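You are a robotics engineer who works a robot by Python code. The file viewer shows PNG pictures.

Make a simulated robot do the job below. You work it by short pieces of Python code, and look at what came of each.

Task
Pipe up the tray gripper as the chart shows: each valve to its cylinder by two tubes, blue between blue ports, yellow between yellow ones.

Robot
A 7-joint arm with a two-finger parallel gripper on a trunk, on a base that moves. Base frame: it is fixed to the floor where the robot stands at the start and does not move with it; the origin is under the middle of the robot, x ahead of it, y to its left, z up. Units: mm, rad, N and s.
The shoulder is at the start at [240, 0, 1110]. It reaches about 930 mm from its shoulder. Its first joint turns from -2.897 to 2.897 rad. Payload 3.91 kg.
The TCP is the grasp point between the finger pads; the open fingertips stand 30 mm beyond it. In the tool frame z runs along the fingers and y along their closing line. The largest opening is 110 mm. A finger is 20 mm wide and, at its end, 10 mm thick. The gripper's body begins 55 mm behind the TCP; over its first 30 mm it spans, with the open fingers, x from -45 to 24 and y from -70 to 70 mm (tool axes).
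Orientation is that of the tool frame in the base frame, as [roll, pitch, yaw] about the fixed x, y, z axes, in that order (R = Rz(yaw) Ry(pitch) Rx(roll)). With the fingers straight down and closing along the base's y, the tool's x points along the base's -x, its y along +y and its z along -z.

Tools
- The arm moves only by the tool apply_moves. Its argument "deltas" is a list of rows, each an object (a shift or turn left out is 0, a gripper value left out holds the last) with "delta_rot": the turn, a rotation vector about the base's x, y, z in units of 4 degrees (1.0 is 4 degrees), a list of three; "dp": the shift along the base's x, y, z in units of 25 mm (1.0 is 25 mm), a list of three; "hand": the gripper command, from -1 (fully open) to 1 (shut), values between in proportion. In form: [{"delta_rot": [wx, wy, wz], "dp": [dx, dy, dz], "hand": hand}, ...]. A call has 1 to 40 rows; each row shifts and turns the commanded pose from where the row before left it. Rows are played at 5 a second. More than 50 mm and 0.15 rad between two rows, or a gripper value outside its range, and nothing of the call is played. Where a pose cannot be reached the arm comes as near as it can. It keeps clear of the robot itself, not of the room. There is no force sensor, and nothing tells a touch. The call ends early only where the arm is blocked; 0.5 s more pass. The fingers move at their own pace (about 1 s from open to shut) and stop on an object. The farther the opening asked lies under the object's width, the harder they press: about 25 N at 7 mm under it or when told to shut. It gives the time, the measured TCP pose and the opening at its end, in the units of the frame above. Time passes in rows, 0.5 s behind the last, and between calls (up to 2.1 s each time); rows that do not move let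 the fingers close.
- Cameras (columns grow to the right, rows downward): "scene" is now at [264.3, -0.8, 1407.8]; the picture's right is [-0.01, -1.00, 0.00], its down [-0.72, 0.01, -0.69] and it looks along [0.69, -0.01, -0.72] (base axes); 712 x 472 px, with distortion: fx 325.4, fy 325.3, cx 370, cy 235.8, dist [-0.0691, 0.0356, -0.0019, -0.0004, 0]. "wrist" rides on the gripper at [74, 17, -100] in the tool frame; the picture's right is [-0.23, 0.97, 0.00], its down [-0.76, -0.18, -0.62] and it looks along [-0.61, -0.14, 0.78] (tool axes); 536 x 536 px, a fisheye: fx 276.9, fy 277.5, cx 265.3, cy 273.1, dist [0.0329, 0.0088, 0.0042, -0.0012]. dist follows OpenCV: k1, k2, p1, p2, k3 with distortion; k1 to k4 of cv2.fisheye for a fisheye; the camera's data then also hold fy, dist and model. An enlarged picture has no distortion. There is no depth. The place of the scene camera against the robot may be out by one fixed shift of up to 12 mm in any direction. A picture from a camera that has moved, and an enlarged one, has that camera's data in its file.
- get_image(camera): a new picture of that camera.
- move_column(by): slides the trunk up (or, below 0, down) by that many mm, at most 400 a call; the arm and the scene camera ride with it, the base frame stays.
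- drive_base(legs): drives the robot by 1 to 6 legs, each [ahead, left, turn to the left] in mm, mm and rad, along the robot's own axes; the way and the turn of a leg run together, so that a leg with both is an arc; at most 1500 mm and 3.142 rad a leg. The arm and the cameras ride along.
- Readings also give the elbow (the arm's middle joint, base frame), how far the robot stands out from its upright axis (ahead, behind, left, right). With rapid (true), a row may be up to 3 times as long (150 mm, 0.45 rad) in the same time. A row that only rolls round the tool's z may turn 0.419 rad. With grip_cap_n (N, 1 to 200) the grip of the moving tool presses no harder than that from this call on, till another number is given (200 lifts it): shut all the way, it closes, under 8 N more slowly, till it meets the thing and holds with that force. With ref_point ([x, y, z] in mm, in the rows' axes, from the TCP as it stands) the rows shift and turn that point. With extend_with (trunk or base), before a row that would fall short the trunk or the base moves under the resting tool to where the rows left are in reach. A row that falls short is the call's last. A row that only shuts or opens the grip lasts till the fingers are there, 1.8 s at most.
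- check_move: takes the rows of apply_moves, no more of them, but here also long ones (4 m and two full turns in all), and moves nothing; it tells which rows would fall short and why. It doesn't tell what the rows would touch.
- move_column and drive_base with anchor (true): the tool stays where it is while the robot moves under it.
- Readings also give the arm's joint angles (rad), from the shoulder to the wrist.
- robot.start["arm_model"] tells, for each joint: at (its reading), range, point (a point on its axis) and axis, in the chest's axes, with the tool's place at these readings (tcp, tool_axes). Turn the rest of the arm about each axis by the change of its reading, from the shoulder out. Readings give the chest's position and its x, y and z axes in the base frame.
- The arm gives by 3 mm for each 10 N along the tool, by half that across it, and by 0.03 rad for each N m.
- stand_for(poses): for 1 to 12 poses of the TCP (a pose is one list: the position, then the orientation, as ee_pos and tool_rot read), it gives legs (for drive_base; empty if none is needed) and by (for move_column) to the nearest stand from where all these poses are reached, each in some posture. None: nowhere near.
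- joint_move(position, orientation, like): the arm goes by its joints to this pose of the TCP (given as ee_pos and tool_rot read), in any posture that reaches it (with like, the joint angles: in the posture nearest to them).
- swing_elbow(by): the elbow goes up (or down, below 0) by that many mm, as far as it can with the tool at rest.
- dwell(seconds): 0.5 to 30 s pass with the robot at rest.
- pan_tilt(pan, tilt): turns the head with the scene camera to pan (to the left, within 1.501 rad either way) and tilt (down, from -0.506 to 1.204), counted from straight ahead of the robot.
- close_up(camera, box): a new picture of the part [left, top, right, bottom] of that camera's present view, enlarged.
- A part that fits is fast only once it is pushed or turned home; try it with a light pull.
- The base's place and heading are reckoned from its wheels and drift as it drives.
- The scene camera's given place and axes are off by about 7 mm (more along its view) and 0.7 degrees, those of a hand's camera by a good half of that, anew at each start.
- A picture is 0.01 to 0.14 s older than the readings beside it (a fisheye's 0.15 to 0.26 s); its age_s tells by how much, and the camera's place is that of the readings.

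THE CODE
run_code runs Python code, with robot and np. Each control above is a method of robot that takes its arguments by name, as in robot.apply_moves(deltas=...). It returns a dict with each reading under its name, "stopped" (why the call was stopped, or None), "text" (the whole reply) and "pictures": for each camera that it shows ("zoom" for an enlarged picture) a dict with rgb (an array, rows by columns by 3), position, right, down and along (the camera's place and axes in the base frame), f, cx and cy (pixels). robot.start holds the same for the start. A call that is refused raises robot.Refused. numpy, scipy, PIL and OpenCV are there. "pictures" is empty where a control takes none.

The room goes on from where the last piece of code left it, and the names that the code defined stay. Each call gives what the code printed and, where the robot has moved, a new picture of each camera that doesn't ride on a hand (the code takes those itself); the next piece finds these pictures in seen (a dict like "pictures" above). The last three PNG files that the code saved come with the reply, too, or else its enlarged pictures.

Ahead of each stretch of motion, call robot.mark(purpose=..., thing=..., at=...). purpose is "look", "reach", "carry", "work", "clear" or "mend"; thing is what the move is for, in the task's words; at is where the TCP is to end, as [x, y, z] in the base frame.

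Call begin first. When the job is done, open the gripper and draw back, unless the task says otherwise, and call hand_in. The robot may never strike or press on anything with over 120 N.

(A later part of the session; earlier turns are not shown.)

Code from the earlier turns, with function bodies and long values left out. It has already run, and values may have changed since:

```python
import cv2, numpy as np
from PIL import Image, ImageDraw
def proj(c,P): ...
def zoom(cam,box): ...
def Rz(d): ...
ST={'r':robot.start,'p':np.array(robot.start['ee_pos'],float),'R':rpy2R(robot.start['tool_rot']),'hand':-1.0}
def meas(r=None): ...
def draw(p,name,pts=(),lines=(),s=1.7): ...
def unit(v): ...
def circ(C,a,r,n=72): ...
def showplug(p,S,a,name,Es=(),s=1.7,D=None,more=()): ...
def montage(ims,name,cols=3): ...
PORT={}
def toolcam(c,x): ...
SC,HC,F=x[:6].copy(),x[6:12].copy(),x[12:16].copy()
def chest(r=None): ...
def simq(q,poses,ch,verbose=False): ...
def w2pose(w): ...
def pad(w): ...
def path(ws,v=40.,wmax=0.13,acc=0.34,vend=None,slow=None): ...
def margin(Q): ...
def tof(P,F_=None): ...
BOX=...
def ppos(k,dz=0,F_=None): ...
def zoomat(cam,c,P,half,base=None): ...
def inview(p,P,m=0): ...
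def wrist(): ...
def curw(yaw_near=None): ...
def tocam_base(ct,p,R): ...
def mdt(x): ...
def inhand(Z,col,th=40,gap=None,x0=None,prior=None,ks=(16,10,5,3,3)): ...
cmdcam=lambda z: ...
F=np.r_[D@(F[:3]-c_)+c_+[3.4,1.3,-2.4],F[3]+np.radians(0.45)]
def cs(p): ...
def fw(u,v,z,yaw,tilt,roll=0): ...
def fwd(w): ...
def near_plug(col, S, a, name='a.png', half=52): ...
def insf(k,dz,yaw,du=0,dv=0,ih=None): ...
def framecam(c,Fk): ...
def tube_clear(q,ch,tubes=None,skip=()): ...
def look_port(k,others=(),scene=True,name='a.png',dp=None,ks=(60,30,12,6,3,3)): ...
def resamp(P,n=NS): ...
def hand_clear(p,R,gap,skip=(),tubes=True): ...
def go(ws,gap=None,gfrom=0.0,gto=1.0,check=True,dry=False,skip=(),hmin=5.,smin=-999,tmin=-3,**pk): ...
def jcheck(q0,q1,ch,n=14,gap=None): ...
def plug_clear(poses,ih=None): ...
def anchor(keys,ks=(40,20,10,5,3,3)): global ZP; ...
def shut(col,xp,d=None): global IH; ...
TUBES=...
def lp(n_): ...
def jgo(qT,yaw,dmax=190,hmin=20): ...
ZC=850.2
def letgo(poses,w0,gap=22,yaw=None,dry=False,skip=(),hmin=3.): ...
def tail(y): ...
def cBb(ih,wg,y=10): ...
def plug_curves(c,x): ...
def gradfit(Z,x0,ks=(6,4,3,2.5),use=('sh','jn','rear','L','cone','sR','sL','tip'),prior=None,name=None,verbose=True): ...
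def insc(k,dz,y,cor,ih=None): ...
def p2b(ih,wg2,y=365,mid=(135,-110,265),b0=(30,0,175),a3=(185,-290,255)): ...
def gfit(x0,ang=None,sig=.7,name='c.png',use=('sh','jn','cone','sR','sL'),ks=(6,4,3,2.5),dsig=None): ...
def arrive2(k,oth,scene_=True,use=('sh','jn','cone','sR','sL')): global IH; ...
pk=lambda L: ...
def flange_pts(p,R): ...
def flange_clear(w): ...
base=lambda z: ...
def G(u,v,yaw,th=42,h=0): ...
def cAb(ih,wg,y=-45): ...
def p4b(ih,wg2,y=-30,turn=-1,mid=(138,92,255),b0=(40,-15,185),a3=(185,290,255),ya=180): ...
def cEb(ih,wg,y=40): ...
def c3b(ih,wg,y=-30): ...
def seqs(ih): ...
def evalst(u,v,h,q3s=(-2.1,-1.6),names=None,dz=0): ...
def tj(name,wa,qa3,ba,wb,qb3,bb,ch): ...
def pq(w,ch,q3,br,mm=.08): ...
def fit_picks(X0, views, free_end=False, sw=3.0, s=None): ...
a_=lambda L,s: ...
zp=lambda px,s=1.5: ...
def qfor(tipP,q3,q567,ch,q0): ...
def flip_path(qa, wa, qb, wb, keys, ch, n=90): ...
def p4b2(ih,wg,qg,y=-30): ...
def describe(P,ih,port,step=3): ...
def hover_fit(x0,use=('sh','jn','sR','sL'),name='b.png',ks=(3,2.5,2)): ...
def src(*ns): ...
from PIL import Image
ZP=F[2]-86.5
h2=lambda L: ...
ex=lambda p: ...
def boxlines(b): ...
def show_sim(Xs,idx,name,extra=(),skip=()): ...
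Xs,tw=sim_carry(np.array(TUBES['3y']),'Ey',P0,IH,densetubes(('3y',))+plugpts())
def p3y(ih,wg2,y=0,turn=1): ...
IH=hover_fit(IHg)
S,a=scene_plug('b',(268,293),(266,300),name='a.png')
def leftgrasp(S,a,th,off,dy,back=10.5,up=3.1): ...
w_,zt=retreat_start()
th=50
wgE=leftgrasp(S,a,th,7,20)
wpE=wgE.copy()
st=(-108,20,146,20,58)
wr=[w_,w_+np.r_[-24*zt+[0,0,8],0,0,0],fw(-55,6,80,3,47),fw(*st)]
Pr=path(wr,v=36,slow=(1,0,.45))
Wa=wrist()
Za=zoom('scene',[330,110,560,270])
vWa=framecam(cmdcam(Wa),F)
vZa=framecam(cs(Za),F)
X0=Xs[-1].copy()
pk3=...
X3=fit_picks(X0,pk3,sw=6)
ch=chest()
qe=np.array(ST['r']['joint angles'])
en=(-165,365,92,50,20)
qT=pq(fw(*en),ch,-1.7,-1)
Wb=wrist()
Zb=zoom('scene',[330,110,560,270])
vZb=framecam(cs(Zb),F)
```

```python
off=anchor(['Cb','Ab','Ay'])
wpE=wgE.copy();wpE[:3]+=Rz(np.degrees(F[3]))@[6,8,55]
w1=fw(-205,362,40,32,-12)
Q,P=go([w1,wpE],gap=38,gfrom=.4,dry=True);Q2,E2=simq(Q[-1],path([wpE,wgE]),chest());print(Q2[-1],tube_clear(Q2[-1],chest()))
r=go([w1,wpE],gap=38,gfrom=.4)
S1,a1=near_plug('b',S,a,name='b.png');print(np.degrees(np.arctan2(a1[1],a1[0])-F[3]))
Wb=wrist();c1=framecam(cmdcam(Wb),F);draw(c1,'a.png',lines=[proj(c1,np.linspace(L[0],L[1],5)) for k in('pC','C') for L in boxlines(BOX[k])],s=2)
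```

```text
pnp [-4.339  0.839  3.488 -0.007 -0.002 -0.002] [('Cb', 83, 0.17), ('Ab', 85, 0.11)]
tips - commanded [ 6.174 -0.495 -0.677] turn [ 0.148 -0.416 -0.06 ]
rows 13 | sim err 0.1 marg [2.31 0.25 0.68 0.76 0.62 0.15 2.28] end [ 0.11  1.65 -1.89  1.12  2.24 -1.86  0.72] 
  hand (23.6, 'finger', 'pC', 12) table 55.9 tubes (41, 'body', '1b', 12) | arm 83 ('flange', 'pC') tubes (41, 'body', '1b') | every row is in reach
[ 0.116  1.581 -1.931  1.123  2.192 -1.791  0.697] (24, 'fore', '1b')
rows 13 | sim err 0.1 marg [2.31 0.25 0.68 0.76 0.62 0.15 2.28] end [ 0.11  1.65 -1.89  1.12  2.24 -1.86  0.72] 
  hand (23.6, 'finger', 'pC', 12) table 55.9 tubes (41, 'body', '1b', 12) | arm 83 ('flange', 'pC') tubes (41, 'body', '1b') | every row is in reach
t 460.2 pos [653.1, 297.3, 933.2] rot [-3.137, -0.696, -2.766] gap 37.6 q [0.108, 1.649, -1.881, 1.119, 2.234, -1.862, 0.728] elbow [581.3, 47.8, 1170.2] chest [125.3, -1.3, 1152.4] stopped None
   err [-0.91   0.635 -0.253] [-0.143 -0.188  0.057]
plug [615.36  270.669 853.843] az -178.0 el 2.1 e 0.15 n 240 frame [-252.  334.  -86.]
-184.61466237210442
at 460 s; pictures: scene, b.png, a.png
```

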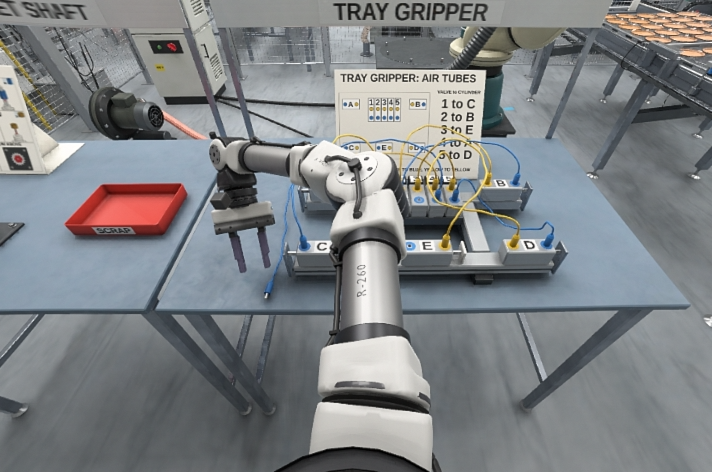

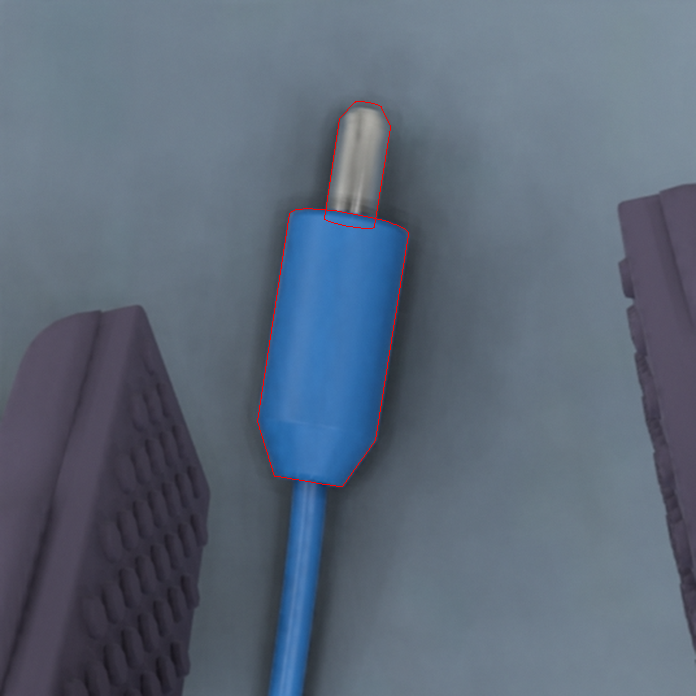

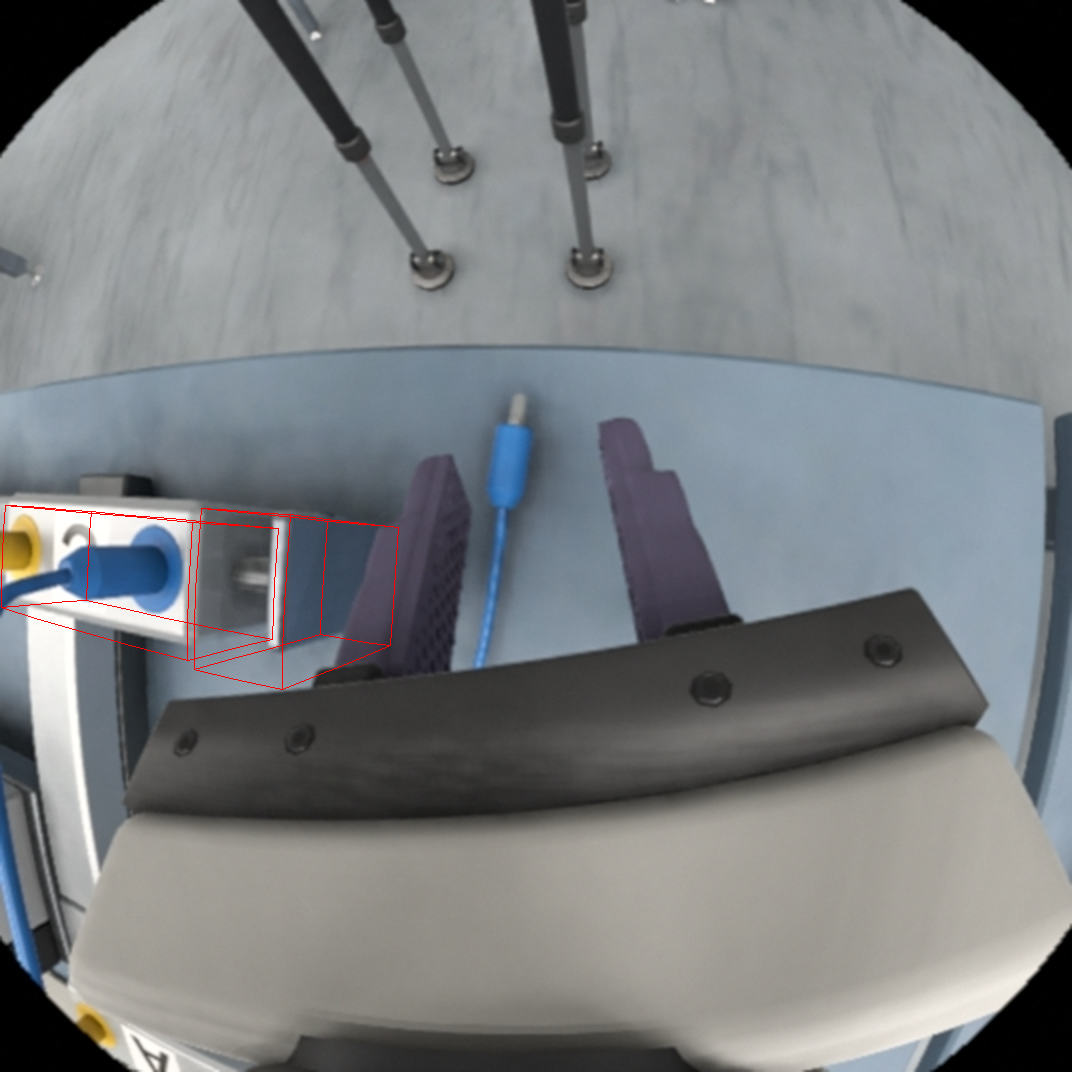

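```python
off=anchor(['Cb','Cy'])
F[:2]-=off[:2]
Z1=zoom('wrist',[40,220,220,400]);c1=framecam(cmdcam(Z1),F)
draw(c1,'a.png',lines=[proj(c1,np.linspace(L[0],L[1],5)) for k in('pC','C') for L in boxlines(BOX[k])]+[proj(c1,circ(np.r_[PORT['Cb'],0],[0,0,1],12.35))],s=1.6)
af_=unit(a1*[1,1,0]);Sg=S1.copy();print(tof(Sg))
for off_,dy in[(7,20),(8,22),(9,20),(6,24)]:
    w=leftgrasp(Sg,af_,th,off_,dy);print(off_,dy,hand_clear(*w2pose(pad(w)),38))
```

```text
pnp [ 0.986  3.764 -1.647  0.     0.    -0.004] [('Cb', 88, 0.17)]
tips - commanded [3.402 1.904 1.463] turn [0.014 0.065 0.243]
[-247.958  335.852  -86.261]
7 20 ((2.4, 'body', 'pC'), 1.2, (50, 'body', '1b'))
8 22 ((5.1, 'body', 'pC'), 1.2, (52, 'body', '1b'))
9 20 ((4.4, 'body', 'pC'), 1.2, (51, 'body', '1b'))
6 24 ((4.9, 'body', 'pC'), 1.2, (52, 'body', '1b'))
at 460 s; pictures: a.png
```

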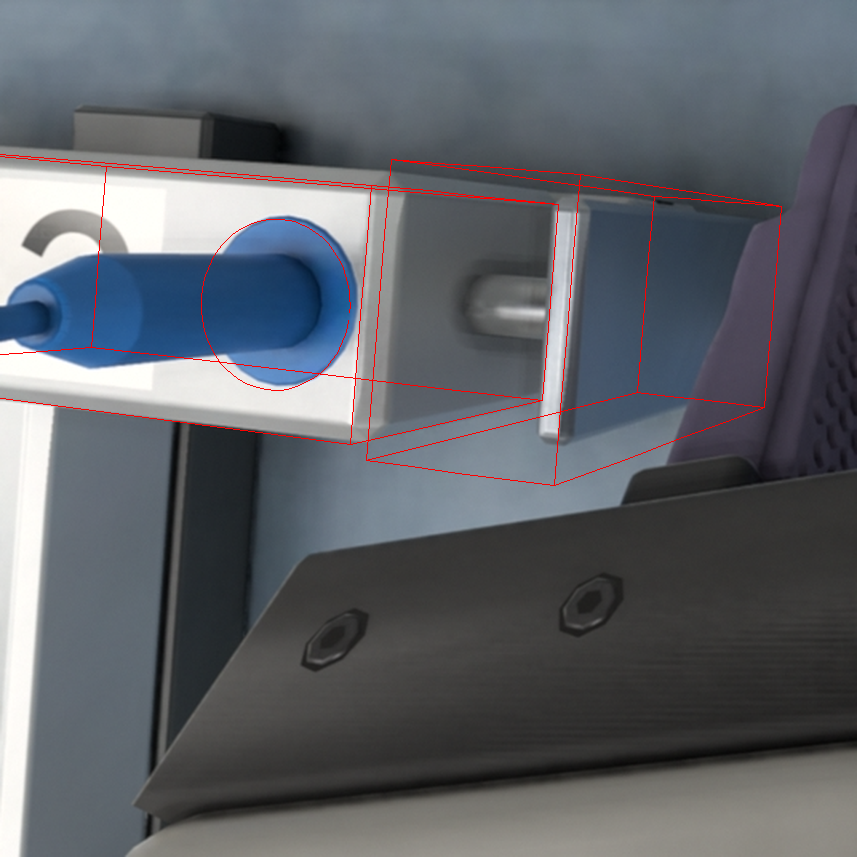

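```python
Sg[2]=ZP-1.0;wg=leftgrasp(Sg,af_,th,8,23,back=10.);ez=meas(ST['r'])[0][2]-ST['p'][2];print(fwd(wg),ez,ZC+10*np.cos(np.radians(th))-.7*ez-.3,wg[2])
wg[2]=max(wg[2],ZC+10*np.cos(np.radians(th))-.7*ez-.8)
r=go([wg],gap=43,v=17,hmin=4,tmin=-3.5)
Z=zoom('wrist',[200,180,310,290]);t=np.radians(th)
x0=np.r_[ST['R'].T@(S1-ST['p']),t,0];at0=ST['R'].T@af_;x0[4]=np.arcsin(at0[1]);x0[3]=np.arctan2(at0[0],at0[2])
xp,E,c=inhand(Z,'b',x0=x0,ks=(30,18,10,5,3,3),prior=lambda x:np.array([(x[3]-x0[3])/np.radians(.3)]));showplug(c,*mdt(xp),'a.png',s=1.3)
print('corner',meas(ST['r'])[0][2]-30*np.sin(t)-10*np.cos(t),ZC)
Image.fromarray(zoom('scene',[220,210,340,310])['rgb']).save('b.png')
```

```text
[-237.3  343.   -85.6   18.4  -40.     0. ] -0.2525465666456057 856.5046586935174 854.4712132730763
rows 7 | sim err 0.1 marg [2.75 0.52 0.64 1.08 0.63 0.15 2.28] end [ 0.11  1.58 -1.93  1.15  2.17 -1.8   0.67] 
  hand (6.0, 'body', 'pC', 6) table 1.5 tubes (41, 'body', '1b', 1) | arm 47 ('flange', 'pC') tubes (28, 'fore', '1b') | every row is in reach
t 461.9 pos [642.6, 286.8, 879.6] rot [-3.14, -0.697, -2.711] gap 42.9 q [0.117, 1.573, -1.918, 1.152, 2.155, -1.803, 0.681] elbow [583.3, 44.4, 1143.5] chest [123.7, -0.2, 1155.5] stopped None
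   err [ 0.046 -0.359  0.614] [-0.036 -0.088 -0.262]
in hand: shoulder [ 7.309 -4.393 42.037] angle 50.25 side 22.33 | tips 10.6 behind shoulder, axis 4.6 below tips, y at grip -11.23 e 0.27 279
corner 850.1907906095653 850.2
at 462 s; pictures: scene, a.png, b.png
```

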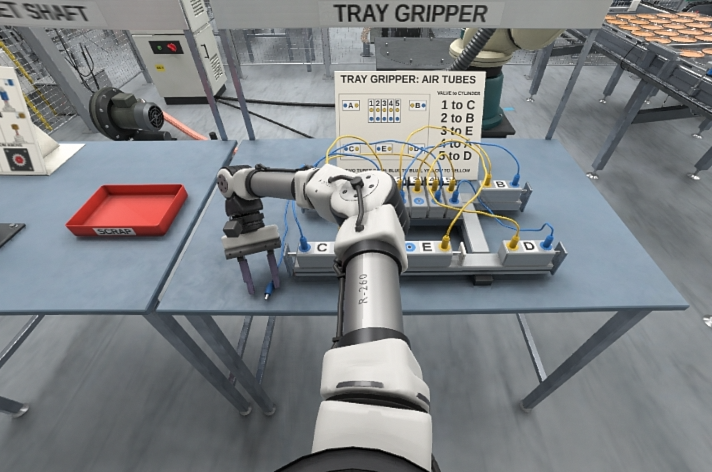

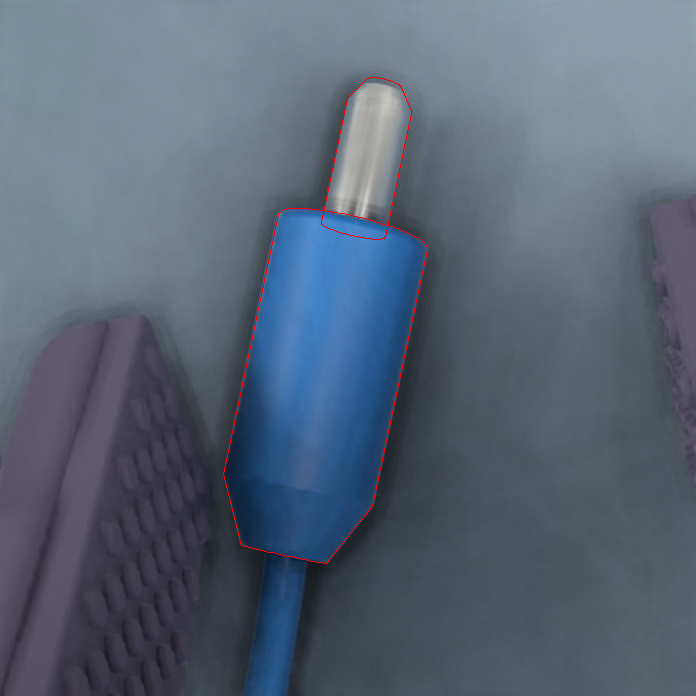

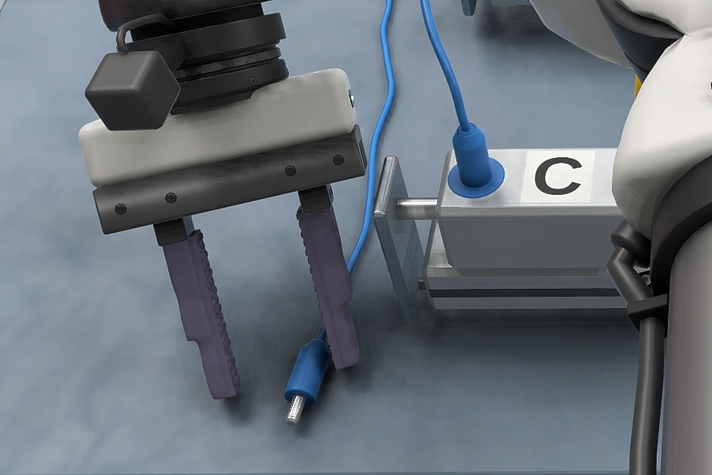

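```python
hd=unit(ST['R'][:,2]*[1,1,0]);dd=3.5*hd
xq=xp.copy();xq[4]=0;xq[[0,2]]+=3*np.array([np.sin(t),np.cos(t)])
x=shut('b',xq,dd)
IH=gfit(IH,np.radians(th),.35);print(IH)
```

```text
t 463.1 pos [639.2, 285.0, 881.1] rot [-3.139, -0.696, -2.705] gap 12.8 q [0.127, 1.574, -1.916, 1.173, 2.154, -1.799, 0.688] elbow [584.4, 43.0, 1146.8] chest [123.7, -0.1, 1155.5] stopped None
in hand: shoulder [ 4.468 -0.429 40.006] angle 49.15 side 0.78 | tips 9.9 behind shoulder, axis 4.6 below tips, y at grip -0.67 e 0.19 84
grad: shoulder [ 5.608 -0.055 38.04 ] angle 49.6 side 0.7 | behind 9.5 below 2.5 y -0.27 tip [15.886  0.108 46.792] {'sh': (24, -0.0), 'jn': (13, 0.1), 'cone': (8, 0.0), 'sR': (10, -0.2), 'sL': (10, 0.3)}
[ 5.608 -0.055 38.04   0.865  0.012]
at 463 s; pictures: scene, b.png, c.png
```

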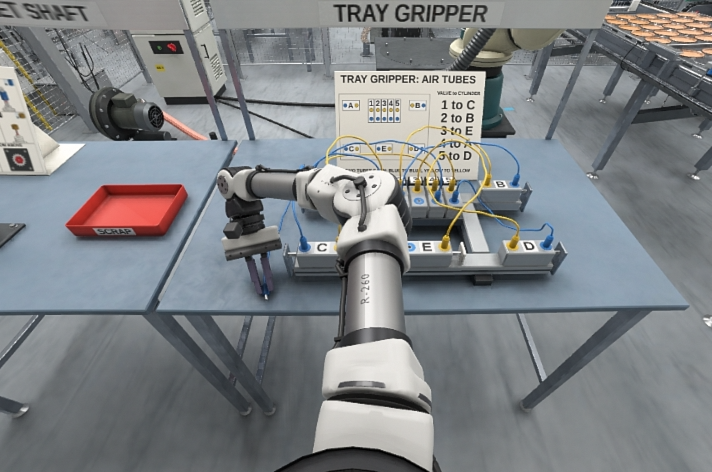

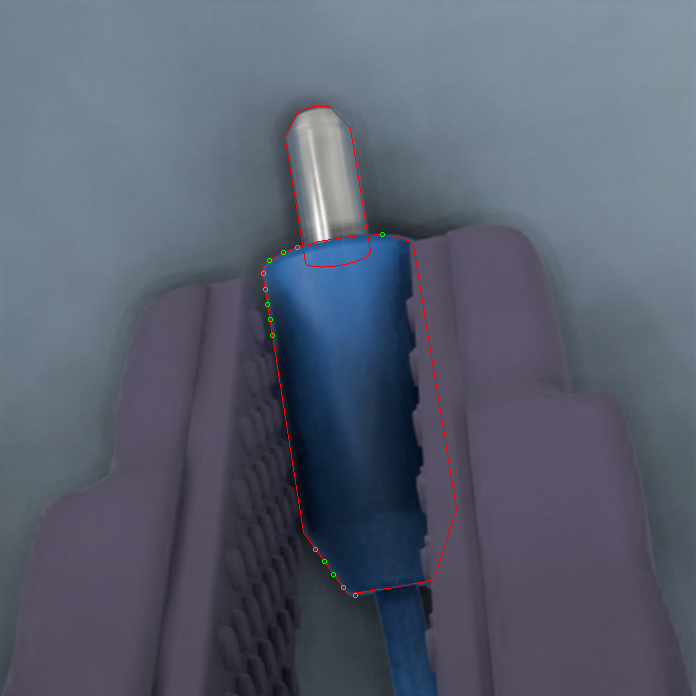

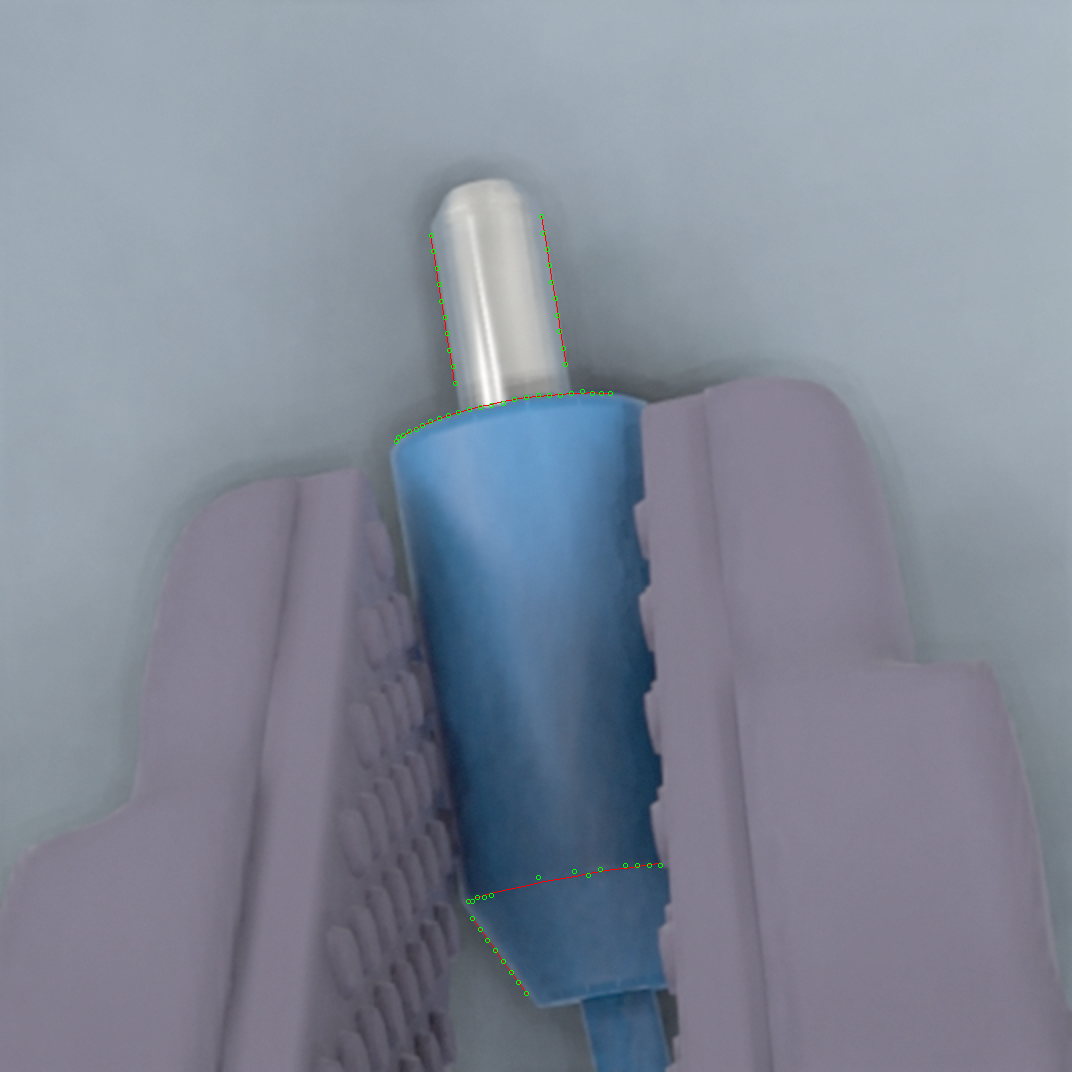

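```python
IHg=IH.copy();F[:2]+=[3.4,1.9];F[:2]+=[.3,1.4]   # back to the bearings taken at valve 3
X3=TUBES['3y'].copy();X3[-4:-1,0]=[-22,-10,-3];TUBES['3y']=X3
for yw in(-30,-20,-10,0,10):
    print(yw,[(hand_clear(*w2pose(pad(insf('3b',dz,yw))),g,skip=('valves','5y')),hand_clear(*w2pose(pad(insf('3b',dz,yw))),g,skip=tuple(k for k in TUBES if k!='5y'))[2]) for dz,g in((0,19),(26,13))])
wg=curw();print(fwd(wg))
def c3b1(wg,y=-12,top=285):
    u,v,_,y0,t0=fwd(wg)[:5];return [fw(u-2,v+5,-45,y0,t0),fw(-240,372,110,y0+8,-36),fw(-205,372,top-10,y0+15,-22),fw(-130,240,top,20,8),fw(-92,70,205,0,38),insf('3b',112,y,-42,24)]
ws=c3b1(wg);Q,P=go(ws,dry=True,v=44);describe(P,IH,'3b',2);print(Q[::3].round(2))
```

```text
-30 [(((4.6, 'finger', 'plug 2b'), 93.6, (10, 'finger', '2b')), (-2, 'body', '5y')), (((13.3, 'finger', 'plug 2b'), 119.7, (14, 'finger', '2b')), (6, 'finger', '5y'))]
-20 [(((7.9, 'finger', 'plug 2b'), 93.6, (13, 'finger', '2b')), (-1, 'body', '5y')), (((16.1, 'tip', 'plug 2b'), 119.7, (17, 'finger', '2b')), (1, 'body', '5y'))]
-10 [(((10.3, 'finger', 'plug 2b'), 93.6, (15, 'finger', '2b')), (1, 'body', '5y')), (((17.9, 'tip', 'plug 2b'), 119.7, (21, 'finger', '2b')), (0, 'finger', '5y'))]
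0 [(((14.1, 'finger', 'plug 2b'), 93.6, (11, 'body', '3y')), (-1, 'body', '5y')), (((19.0, 'tip', 'plug 2b'), 119.7, (23, 'tip', '2b')), (1, 'finger', '5y'))]
10 [(((5.6, 'cam', 'plug Ey'), 93.6, (6, 'body', '3y')), (1, 'body', '5y')), (((12.7, 'cam', 'plug Ey'), 119.7, (17, 'cam', '3y')), (0, 'body', '5y'))]
[-244.7  339.1  -84.1   18.4  -40.     0. ]
rows 23 | sim err 34.0 marg [1.64 0.   0.5  0.46 0.32 0.   1.55] end [ 1.2   2.02 -1.67  2.1   1.01 -0.98  1.45] 
  hand (4.2, 'body', 'pC', 0) table 4.8 tubes (40, 'tip', '5y', 22) | arm 47 ('flange', 'pC') tubes (36, 'fore', '1b') | would fall short: row 9, 10 (row 9: joint 2, 6 at its end (1 is at the shoulder); short by 41.0 mm and 0.07 rad; another posture of the arm reaches the last pose; with extend_with the robot looks for a place from which the rows are in reach)
[-254, 337, -77] tool (-162, -50) plug (-162, 0) span 406
[-255, 347, -15] tool (-161, -50) plug (-162, -1) span 404
[-250, 364, 69] tool (-156, -53) plug (-157, -3) span 419
[-244, 369, 154] tool (-151, -56) plug (-152, -7) span 440
[-228, 369, 238] tool (-148, -62) plug (-149, -13) span 468
[-191, 349, 273] tool (-148, -75) plug (-149, -26) span 462
[-155, 286, 276] tool (-155, -89) plug (-156, -39) span 408
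[-128, 220, 275] tool (18, -78) plug (-163, -52) span 357
[-107, 147, 248] tool (10, -66) plug (-171, -65) span 292
[-93, 79, 204] tool (2, -54) plug (179, -76) span 222
[-86, 37, 143] tool (-8, -44) plug (167, -86) span 154
[-84, 24, 112] tool (-13, -40) plug (-25, -90) span 122
[[ 0.13  1.58 -1.91  1.18  2.16 -1.81  0.69]
 [ 0.1   1.73 -1.82  1.19  2.25 -1.93  0.73]
 [ 0.01  2.03 -1.93  1.11  2.44 -2.    0.54]
 [ 0.07  2.16 -1.76  1.05  2.33 -2.    0.43]
 [ 0.4   2.15 -1.51  1.22  2.12 -1.84  0.47]
 [ 0.82  2.14 -1.38  1.54  1.98 -1.48  0.58]
 [ 1.16  2.08 -1.42  1.88  1.64 -1.1   0.85]
 [ 1.21  2.03 -1.64  2.09  1.07 -0.97  1.4 ]]
at 463 s; pictures: scene
```

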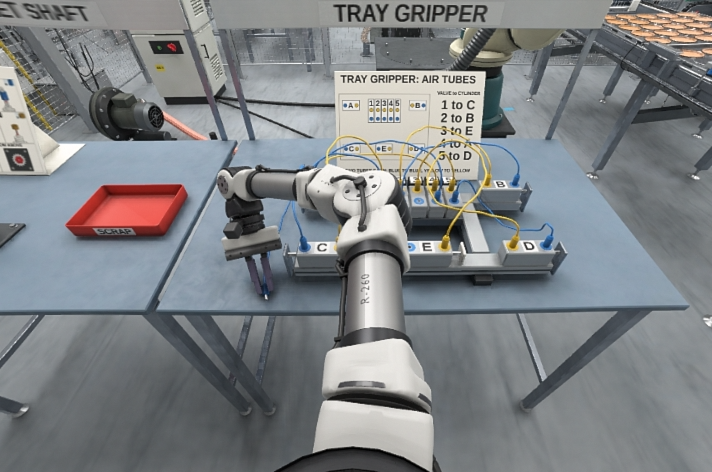

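```python
def c3b1(wg,y=-12,top=255):
    u,v,_,y0,t0=fwd(wg)[:5];return [fw(u-2,v+5,-45,y0,t0+1),fw(-240,374,95,y0+8,-26),fw(-215,378,top-12,y0+12,2),fw(-140,255,top+8,18,22),fw(-95,85,205,0,40),insf('3b',112,y,-44,26)]
ws=c3b1(wg);Q,P=go(ws,dry=True,v=38);describe(P,IH,'3b',2);print(Q[::3].round(2))
```

```text
rows 24 | sim err 0.1 marg [1.65 0.02 0.66 0.45 0.65 0.15 1.58] end [ 1.21  1.96 -1.63  2.11  0.99 -1.04  1.42] 
  hand (3.7, 'body', 'pC', 0) table 4.3 tubes (42, 'tip', '5y', 23) | arm 47 ('flange', 'pC') tubes (35, 'fore', '1b') | every row is in reach
[-254, 337, -78] tool (-162, -50) plug (-162, -1) span 406
[-255, 345, -26] tool (-161, -52) plug (-162, -2) span 403
[-251, 362, 43] tool (-157, -58) plug (-157, -9) span 416
[-246, 372, 113] tool (-153, -67) plug (-154, -18) span 434
[-236, 375, 184] tool (-151, -79) plug (-152, -29) span 456
[-217, 374, 237] tool (30, -87) plug (-151, -44) span 474
[-176, 319, 250] tool (25, -76) plug (-156, -55) span 424
[-141, 252, 253] tool (18, -68) plug (-164, -63) span 368
[-117, 182, 241] tool (11, -60) plug (-171, -70) span 308
[-100, 114, 212] tool (4, -53) plug (-179, -77) span 246
[-89, 56, 166] tool (-5, -46) plug (170, -85) span 180
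[-86, 30, 120] tool (-12, -41) plug (163, -89) span 131
[[ 0.13  1.58 -1.91  1.18  2.16 -1.81  0.69]
 [ 0.14  1.73 -1.82  1.26  2.21 -1.85  0.74]
 [ 0.17  1.92 -1.69  1.35  2.19 -1.84  0.72]
 [ 0.3   2.1  -1.51  1.44  2.14 -1.74  0.68]
 [ 0.58  2.15 -1.38  1.6   2.   -1.52  0.69]
 [ 0.87  2.12 -1.33  1.75  1.85 -1.34  0.75]
 [ 1.11  2.05 -1.37  1.91  1.61 -1.15  0.88]
 [ 1.22  2.   -1.56  2.08  1.15 -1.01  1.29]]
at 463 s; pictures: scene
```

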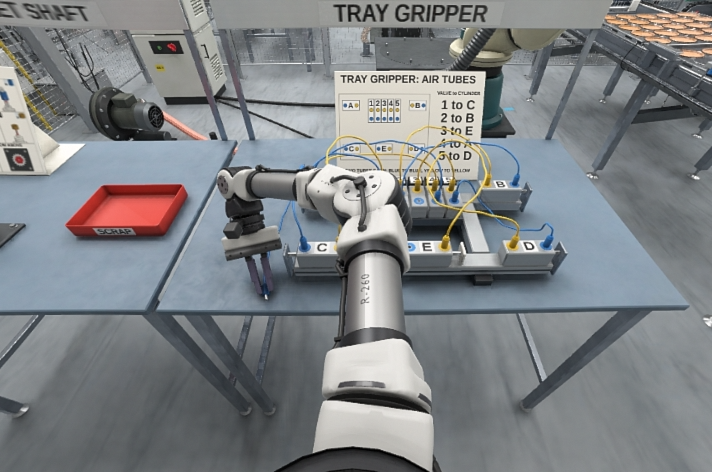

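```python
u,v,_,y0,t0=fwd(wg)[:5];y=-12
ws=[fw(u-2,v+6,-45,y0,t0+1),fw(-246,376,95,y0+8,-26),fw(-232,382,240,y0+12,2),fw(-150,255,260,18,23),fw(-98,85,205,0,40),insf('3b',112,y,-44,26)]
Q,P=go(ws,dry=True,v=36)
robot.mark(purpose='carry',thing='last blue tube to valve 3',at=[float(v) for v in w2pose(pad(insf('3b',26,y)))[0]])
r=go(ws,v=36,hmin=3)
Wd=wrist();Zd=zoom('scene',[250,110,480,290])
Image.fromarray(Wd['rgb']).resize((1072,1072),Image.LANCZOS).save('a.png');Image.fromarray(Zd['rgb']).resize((1068,712),Image.LANCZOS).save('b.png')
```

```text
rows 25 | sim err 0.1 marg [1.64 0.01 0.66 0.45 0.65 0.16 1.59] end [ 1.21  1.95 -1.62  2.11  0.99 -1.05  1.41] 
  hand (3.7, 'body', 'pC', 0) table 4.2 tubes (42, 'tip', '5y', 24) | arm 47 ('flange', 'pC') tubes (35, 'fore', '1b') | every row is in reach
rows 25 | sim err 0.1 marg [1.64 0.01 0.66 0.45 0.65 0.16 1.59] end [ 1.21  1.95 -1.62  2.11  0.99 -1.05  1.41] 
  hand (3.7, 'body', 'pC', 0) table 4.2 tubes (42, 'tip', '5y', 24) | arm 47 ('flange', 'pC') tubes (35, 'fore', '1b') | every row is in reach
t 468.7 pos [790.3, -13.7, 1081.3] rot [-3.124, 0.864, 3.061] gap 12.8 q [1.196, 1.58, -1.415, 2.114, 0.866, -1.34, 1.178] elbow [426.6, -287.4, 1165.2] chest [124.3, 0.4, 1156.6] stopped None
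   err [ 0.008 -1.277  0.267] [0.046 0.072 0.009]
at 469 s; pictures: scene, a.png, b.png
```

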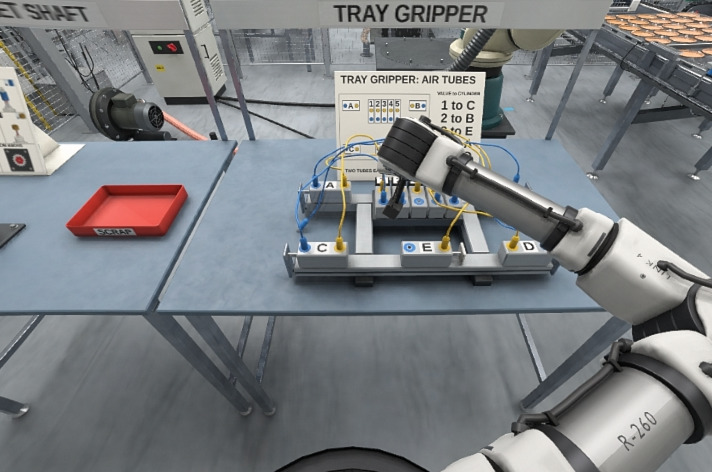

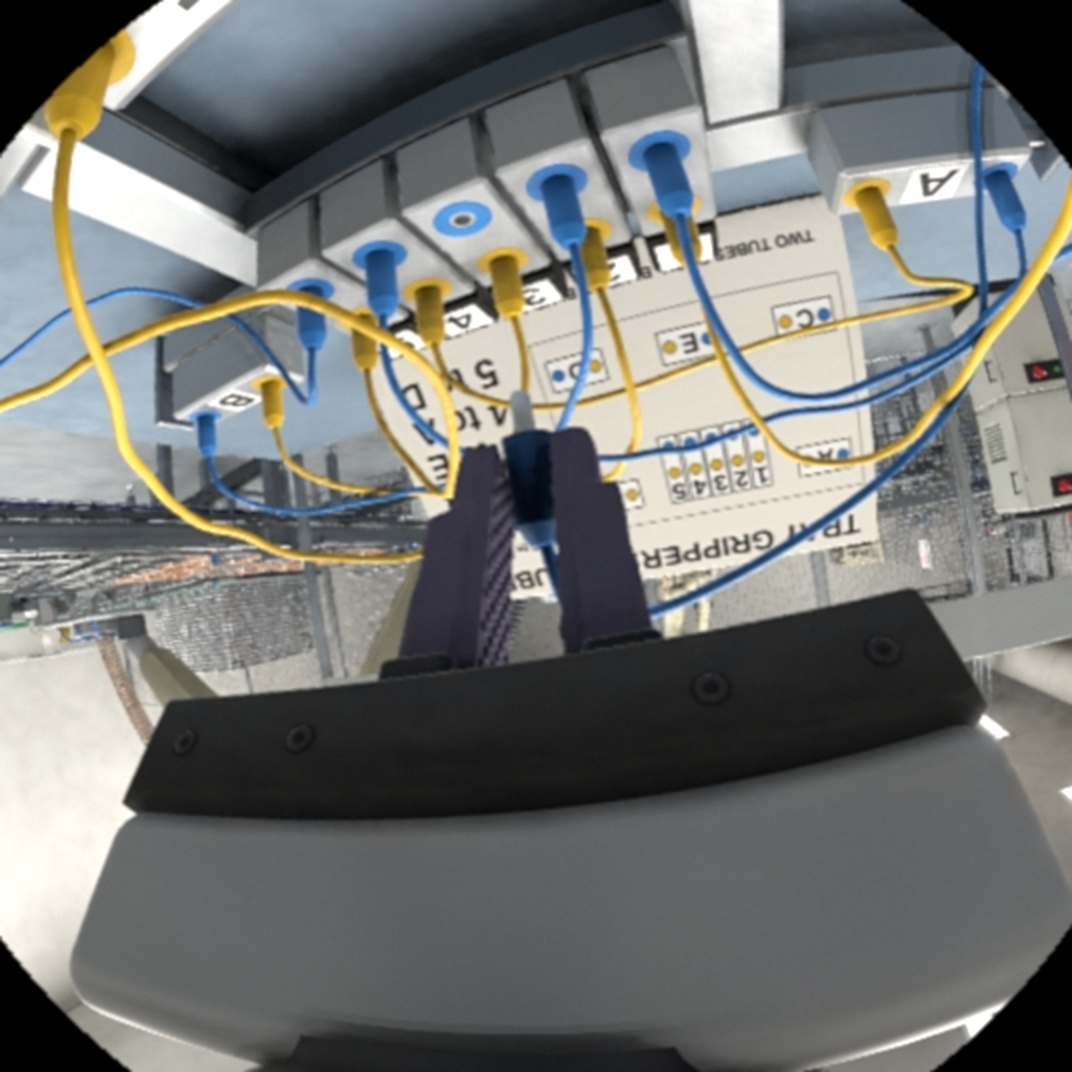

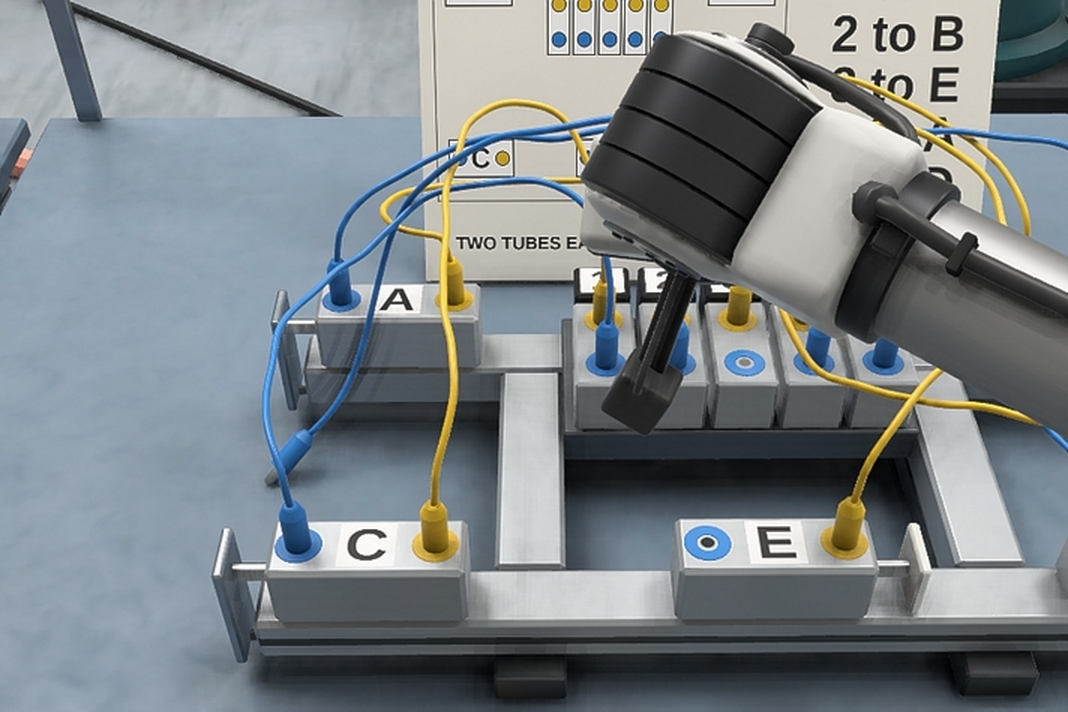

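```python
off=anchor(['3b','3y','2b','4b','1b','5b'])
IH=hover_fit(IHg,name='c.png')
F[:2]-=off[:2];print(F)
ws=[insf('3b',62,y,-36,22),insf('3b',34,y,-14,8),insf('3b',22,y)]
Q,P=go(ws,dry=True,v=24,slow=(0,1.2,.5));print(plug_clear(P))
r=go(ws,v=24,slow=(0,1.2,.5))
oth=('3y','2b','4b','1b','5b')
IH=hover_fit(IHg);ST['off']=np.zeros(3);d,tip,Zh=look_port('3b',oth,scene=False)
Image.fromarray(wrist()['rgb']).resize((1072,1072),Image.LANCZOS).save('c.png')
```

```text
pnp [ 2.5   -0.197 -0.471  0.004 -0.011  0.004] [('3b', 111, 0.12), ('3y', 86, 0.11), ('2b', 89, 0.16), ('4b', 87, 0.15), ('1b', 87, 0.15), ('5b', 66, 0.2)]
tips - commanded [-0.334  1.135 -0.642] turn [ 0.256  0.293 -0.614]
grad: shoulder [ 5.404 -0.242 38.55 ] angle 49.6 side 0.6 | behind 9.7 below 3.0 y -0.45 tip [15.682 -0.089 47.301] {'sh': (24, 0.2), 'jn': (20, -0.1), 'sR': (10, -0.4), 'sL': (10, 0.5)}
[904.344 -32.262 940.104   0.115]
rows 9 | sim err 0.0 marg [1.67 0.59 0.98 0.45 2.01 0.67 1.8 ] end [ 1.17  1.46 -1.58  1.96  0.69 -1.18  1.15] 
  hand (15.9, 'tip', 'plug 2b', 7) table 115.9 tubes (-1, 'body', '5y', 7) | arm 90 ('flange', 'E') tubes (-8, 'finger', '5y') | every row is in reach
(np.float64(8.5), 'valves', 8)
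rows 9 | sim err 0.0 marg [1.67 0.59 0.98 0.45 2.01 0.67 1.8 ] end [ 1.17  1.46 -1.58  1.96  0.69 -1.18  1.15] 
  hand (15.9, 'tip', 'plug 2b', 7) table 115.9 tubes (-1, 'body', '5y', 7) | arm 90 ('flange', 'E') tubes (-8, 'finger', '5y') | every row is in reach
t 471.0 pos [837.8, -34.2, 991.6] rot [-3.128, 0.864, 3.061] gap 12.8 q [1.166, 1.468, -1.583, 1.958, 0.696, -1.176, 1.15] elbow [432.2, -283.0, 1118.3] chest [124.3, -0.7, 1155.3] stopped None
   err [ 0.98  -0.091  0.395] [0.151 0.068 0.183]
grad: shoulder [ 5.303 -0.234 38.677] angle 49.5 side 0.4 | behind 9.7 below 3.2 y -0.36 tip [15.573 -0.138 47.439] {'sh': (23, 0.2), 'jn': (20, -0.0), 'sR': (10, -0.1), 'sL': (7, 0.0)}
pnp [ 2.159  0.351  0.271  0.006 -0.011  0.002] [('3b', 111, 0.5), ('3y', 62, 0.69), ('2b', 84, 0.26), ('4b', 83, 0.34), ('1b', 83, 0.27), ('5b', 83, 0.25)]
shoulder - port [ 0.361  0.638 21.544] tip [0.271 0.628 8.051] | tool - commanded [ 0.441  0.794 -0.287]
at 472 s; pictures: scene, b.png, a.png, c.png
```

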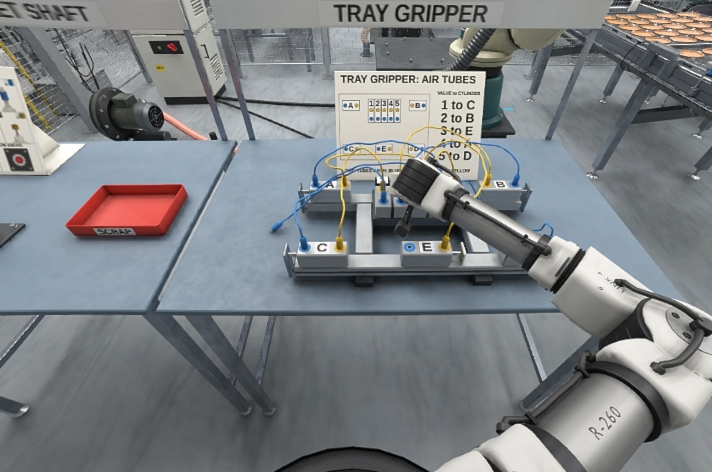

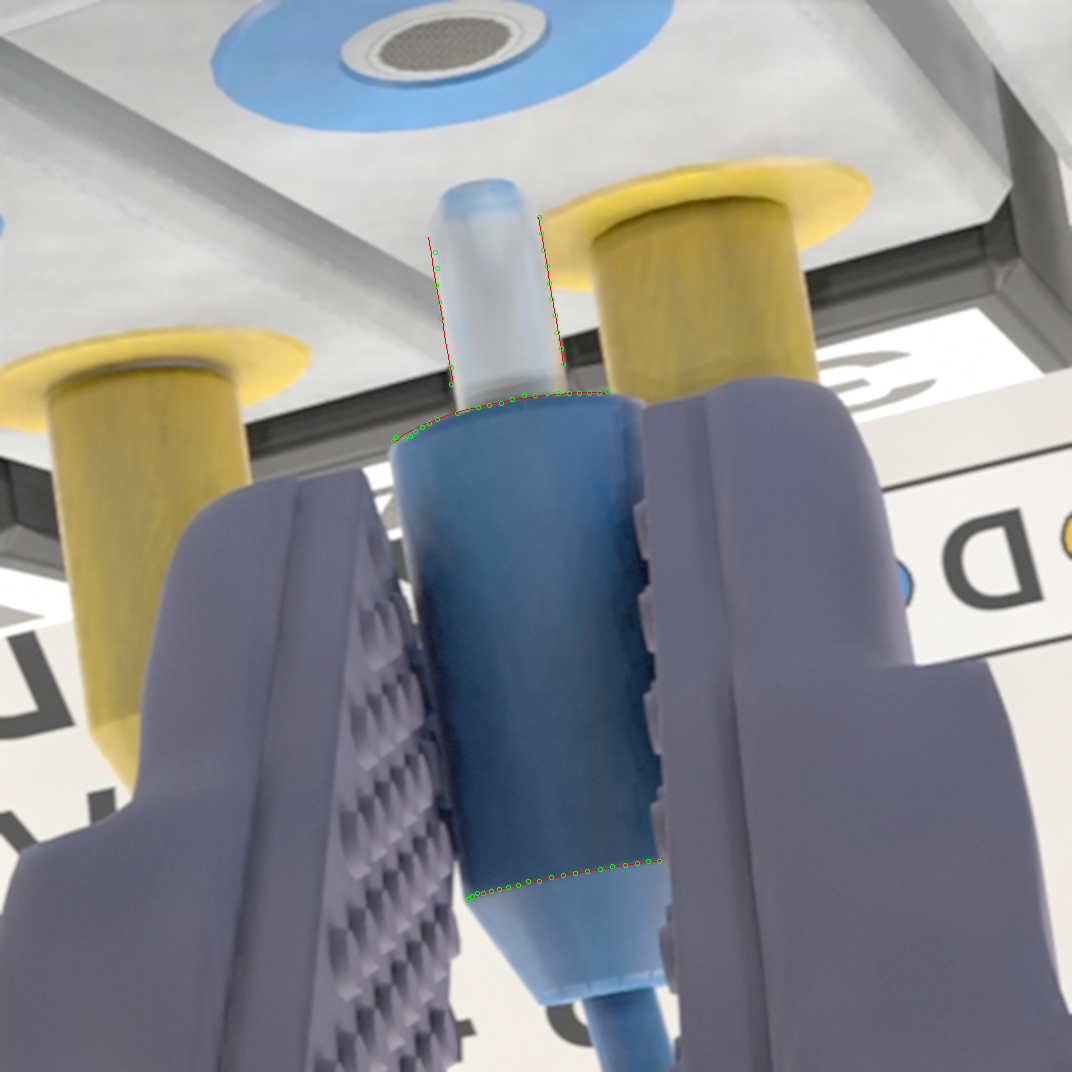

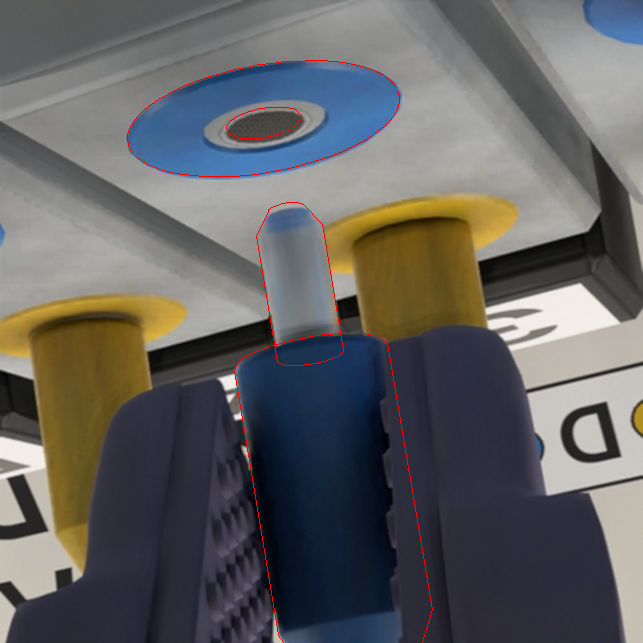

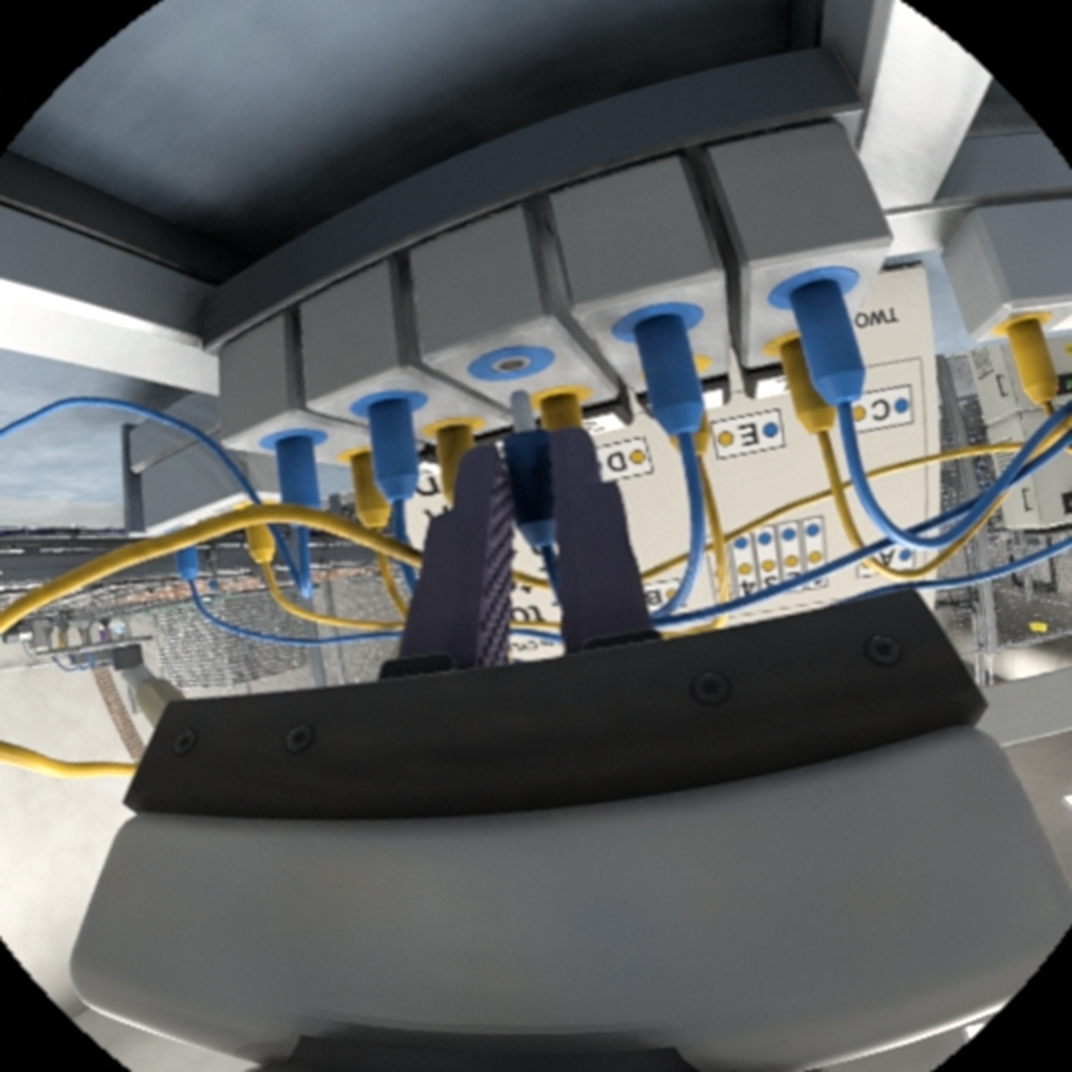

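```python
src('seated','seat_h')
def feet(keys,name,half=16,cols=4,dp=None):
    W=wrist();off=ST['lastoff'] if dp is None else dp;cW=tocam_base(toolcam(W,HC),ST['p']+off,ST['R']);ims=[]
    for k in keys:
        if not inview(cW,ppos(k),25): continue
        Z=zoomat('wrist',cW,ppos(k,2),45);c=tocam_base(toolcam(Z,HC),ST['p']+off,ST['R']);q=proj(c,ppos(k,1));r_=c['f']*half/np.linalg.norm(ppos(k)-c['position'])
        I=Image.fromarray((((Z['rgb']/255.)**.7)*255).astype('uint8')).transform((400,400),Image.EXTENT,(q[0]-r_,q[1]-r_,q[0]+r_,q[1]+r_),Image.BICUBIC).rotate(180);ImageDraw.Draw(I).text((5,5),k,fill=(255,0,0));ims.append(I)
    montage(ims,name,cols)
feet(['1b','2b','4b','5b','1y','3y','4y','5y','Ay','By'],'a.png')
```

```text
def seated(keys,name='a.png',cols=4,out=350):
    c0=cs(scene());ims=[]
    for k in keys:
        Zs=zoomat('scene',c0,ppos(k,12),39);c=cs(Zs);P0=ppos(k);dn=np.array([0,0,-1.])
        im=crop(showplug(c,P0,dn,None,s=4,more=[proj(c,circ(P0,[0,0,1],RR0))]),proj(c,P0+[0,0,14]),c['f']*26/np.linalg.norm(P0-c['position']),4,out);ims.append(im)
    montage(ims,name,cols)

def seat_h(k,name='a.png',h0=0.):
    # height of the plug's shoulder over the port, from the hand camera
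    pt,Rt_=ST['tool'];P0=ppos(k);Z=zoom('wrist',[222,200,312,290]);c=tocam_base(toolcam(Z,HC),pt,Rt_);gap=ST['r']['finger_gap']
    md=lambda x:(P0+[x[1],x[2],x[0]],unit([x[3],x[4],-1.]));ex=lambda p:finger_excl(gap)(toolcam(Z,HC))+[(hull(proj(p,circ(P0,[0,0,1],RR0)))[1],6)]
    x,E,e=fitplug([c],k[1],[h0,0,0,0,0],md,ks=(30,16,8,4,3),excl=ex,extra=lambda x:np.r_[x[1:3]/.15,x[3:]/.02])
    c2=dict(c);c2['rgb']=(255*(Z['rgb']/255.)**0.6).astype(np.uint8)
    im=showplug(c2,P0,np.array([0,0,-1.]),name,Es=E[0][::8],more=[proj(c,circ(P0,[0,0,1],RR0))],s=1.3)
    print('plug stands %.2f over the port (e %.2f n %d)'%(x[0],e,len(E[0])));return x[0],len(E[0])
at 472 s; pictures: a.png
```

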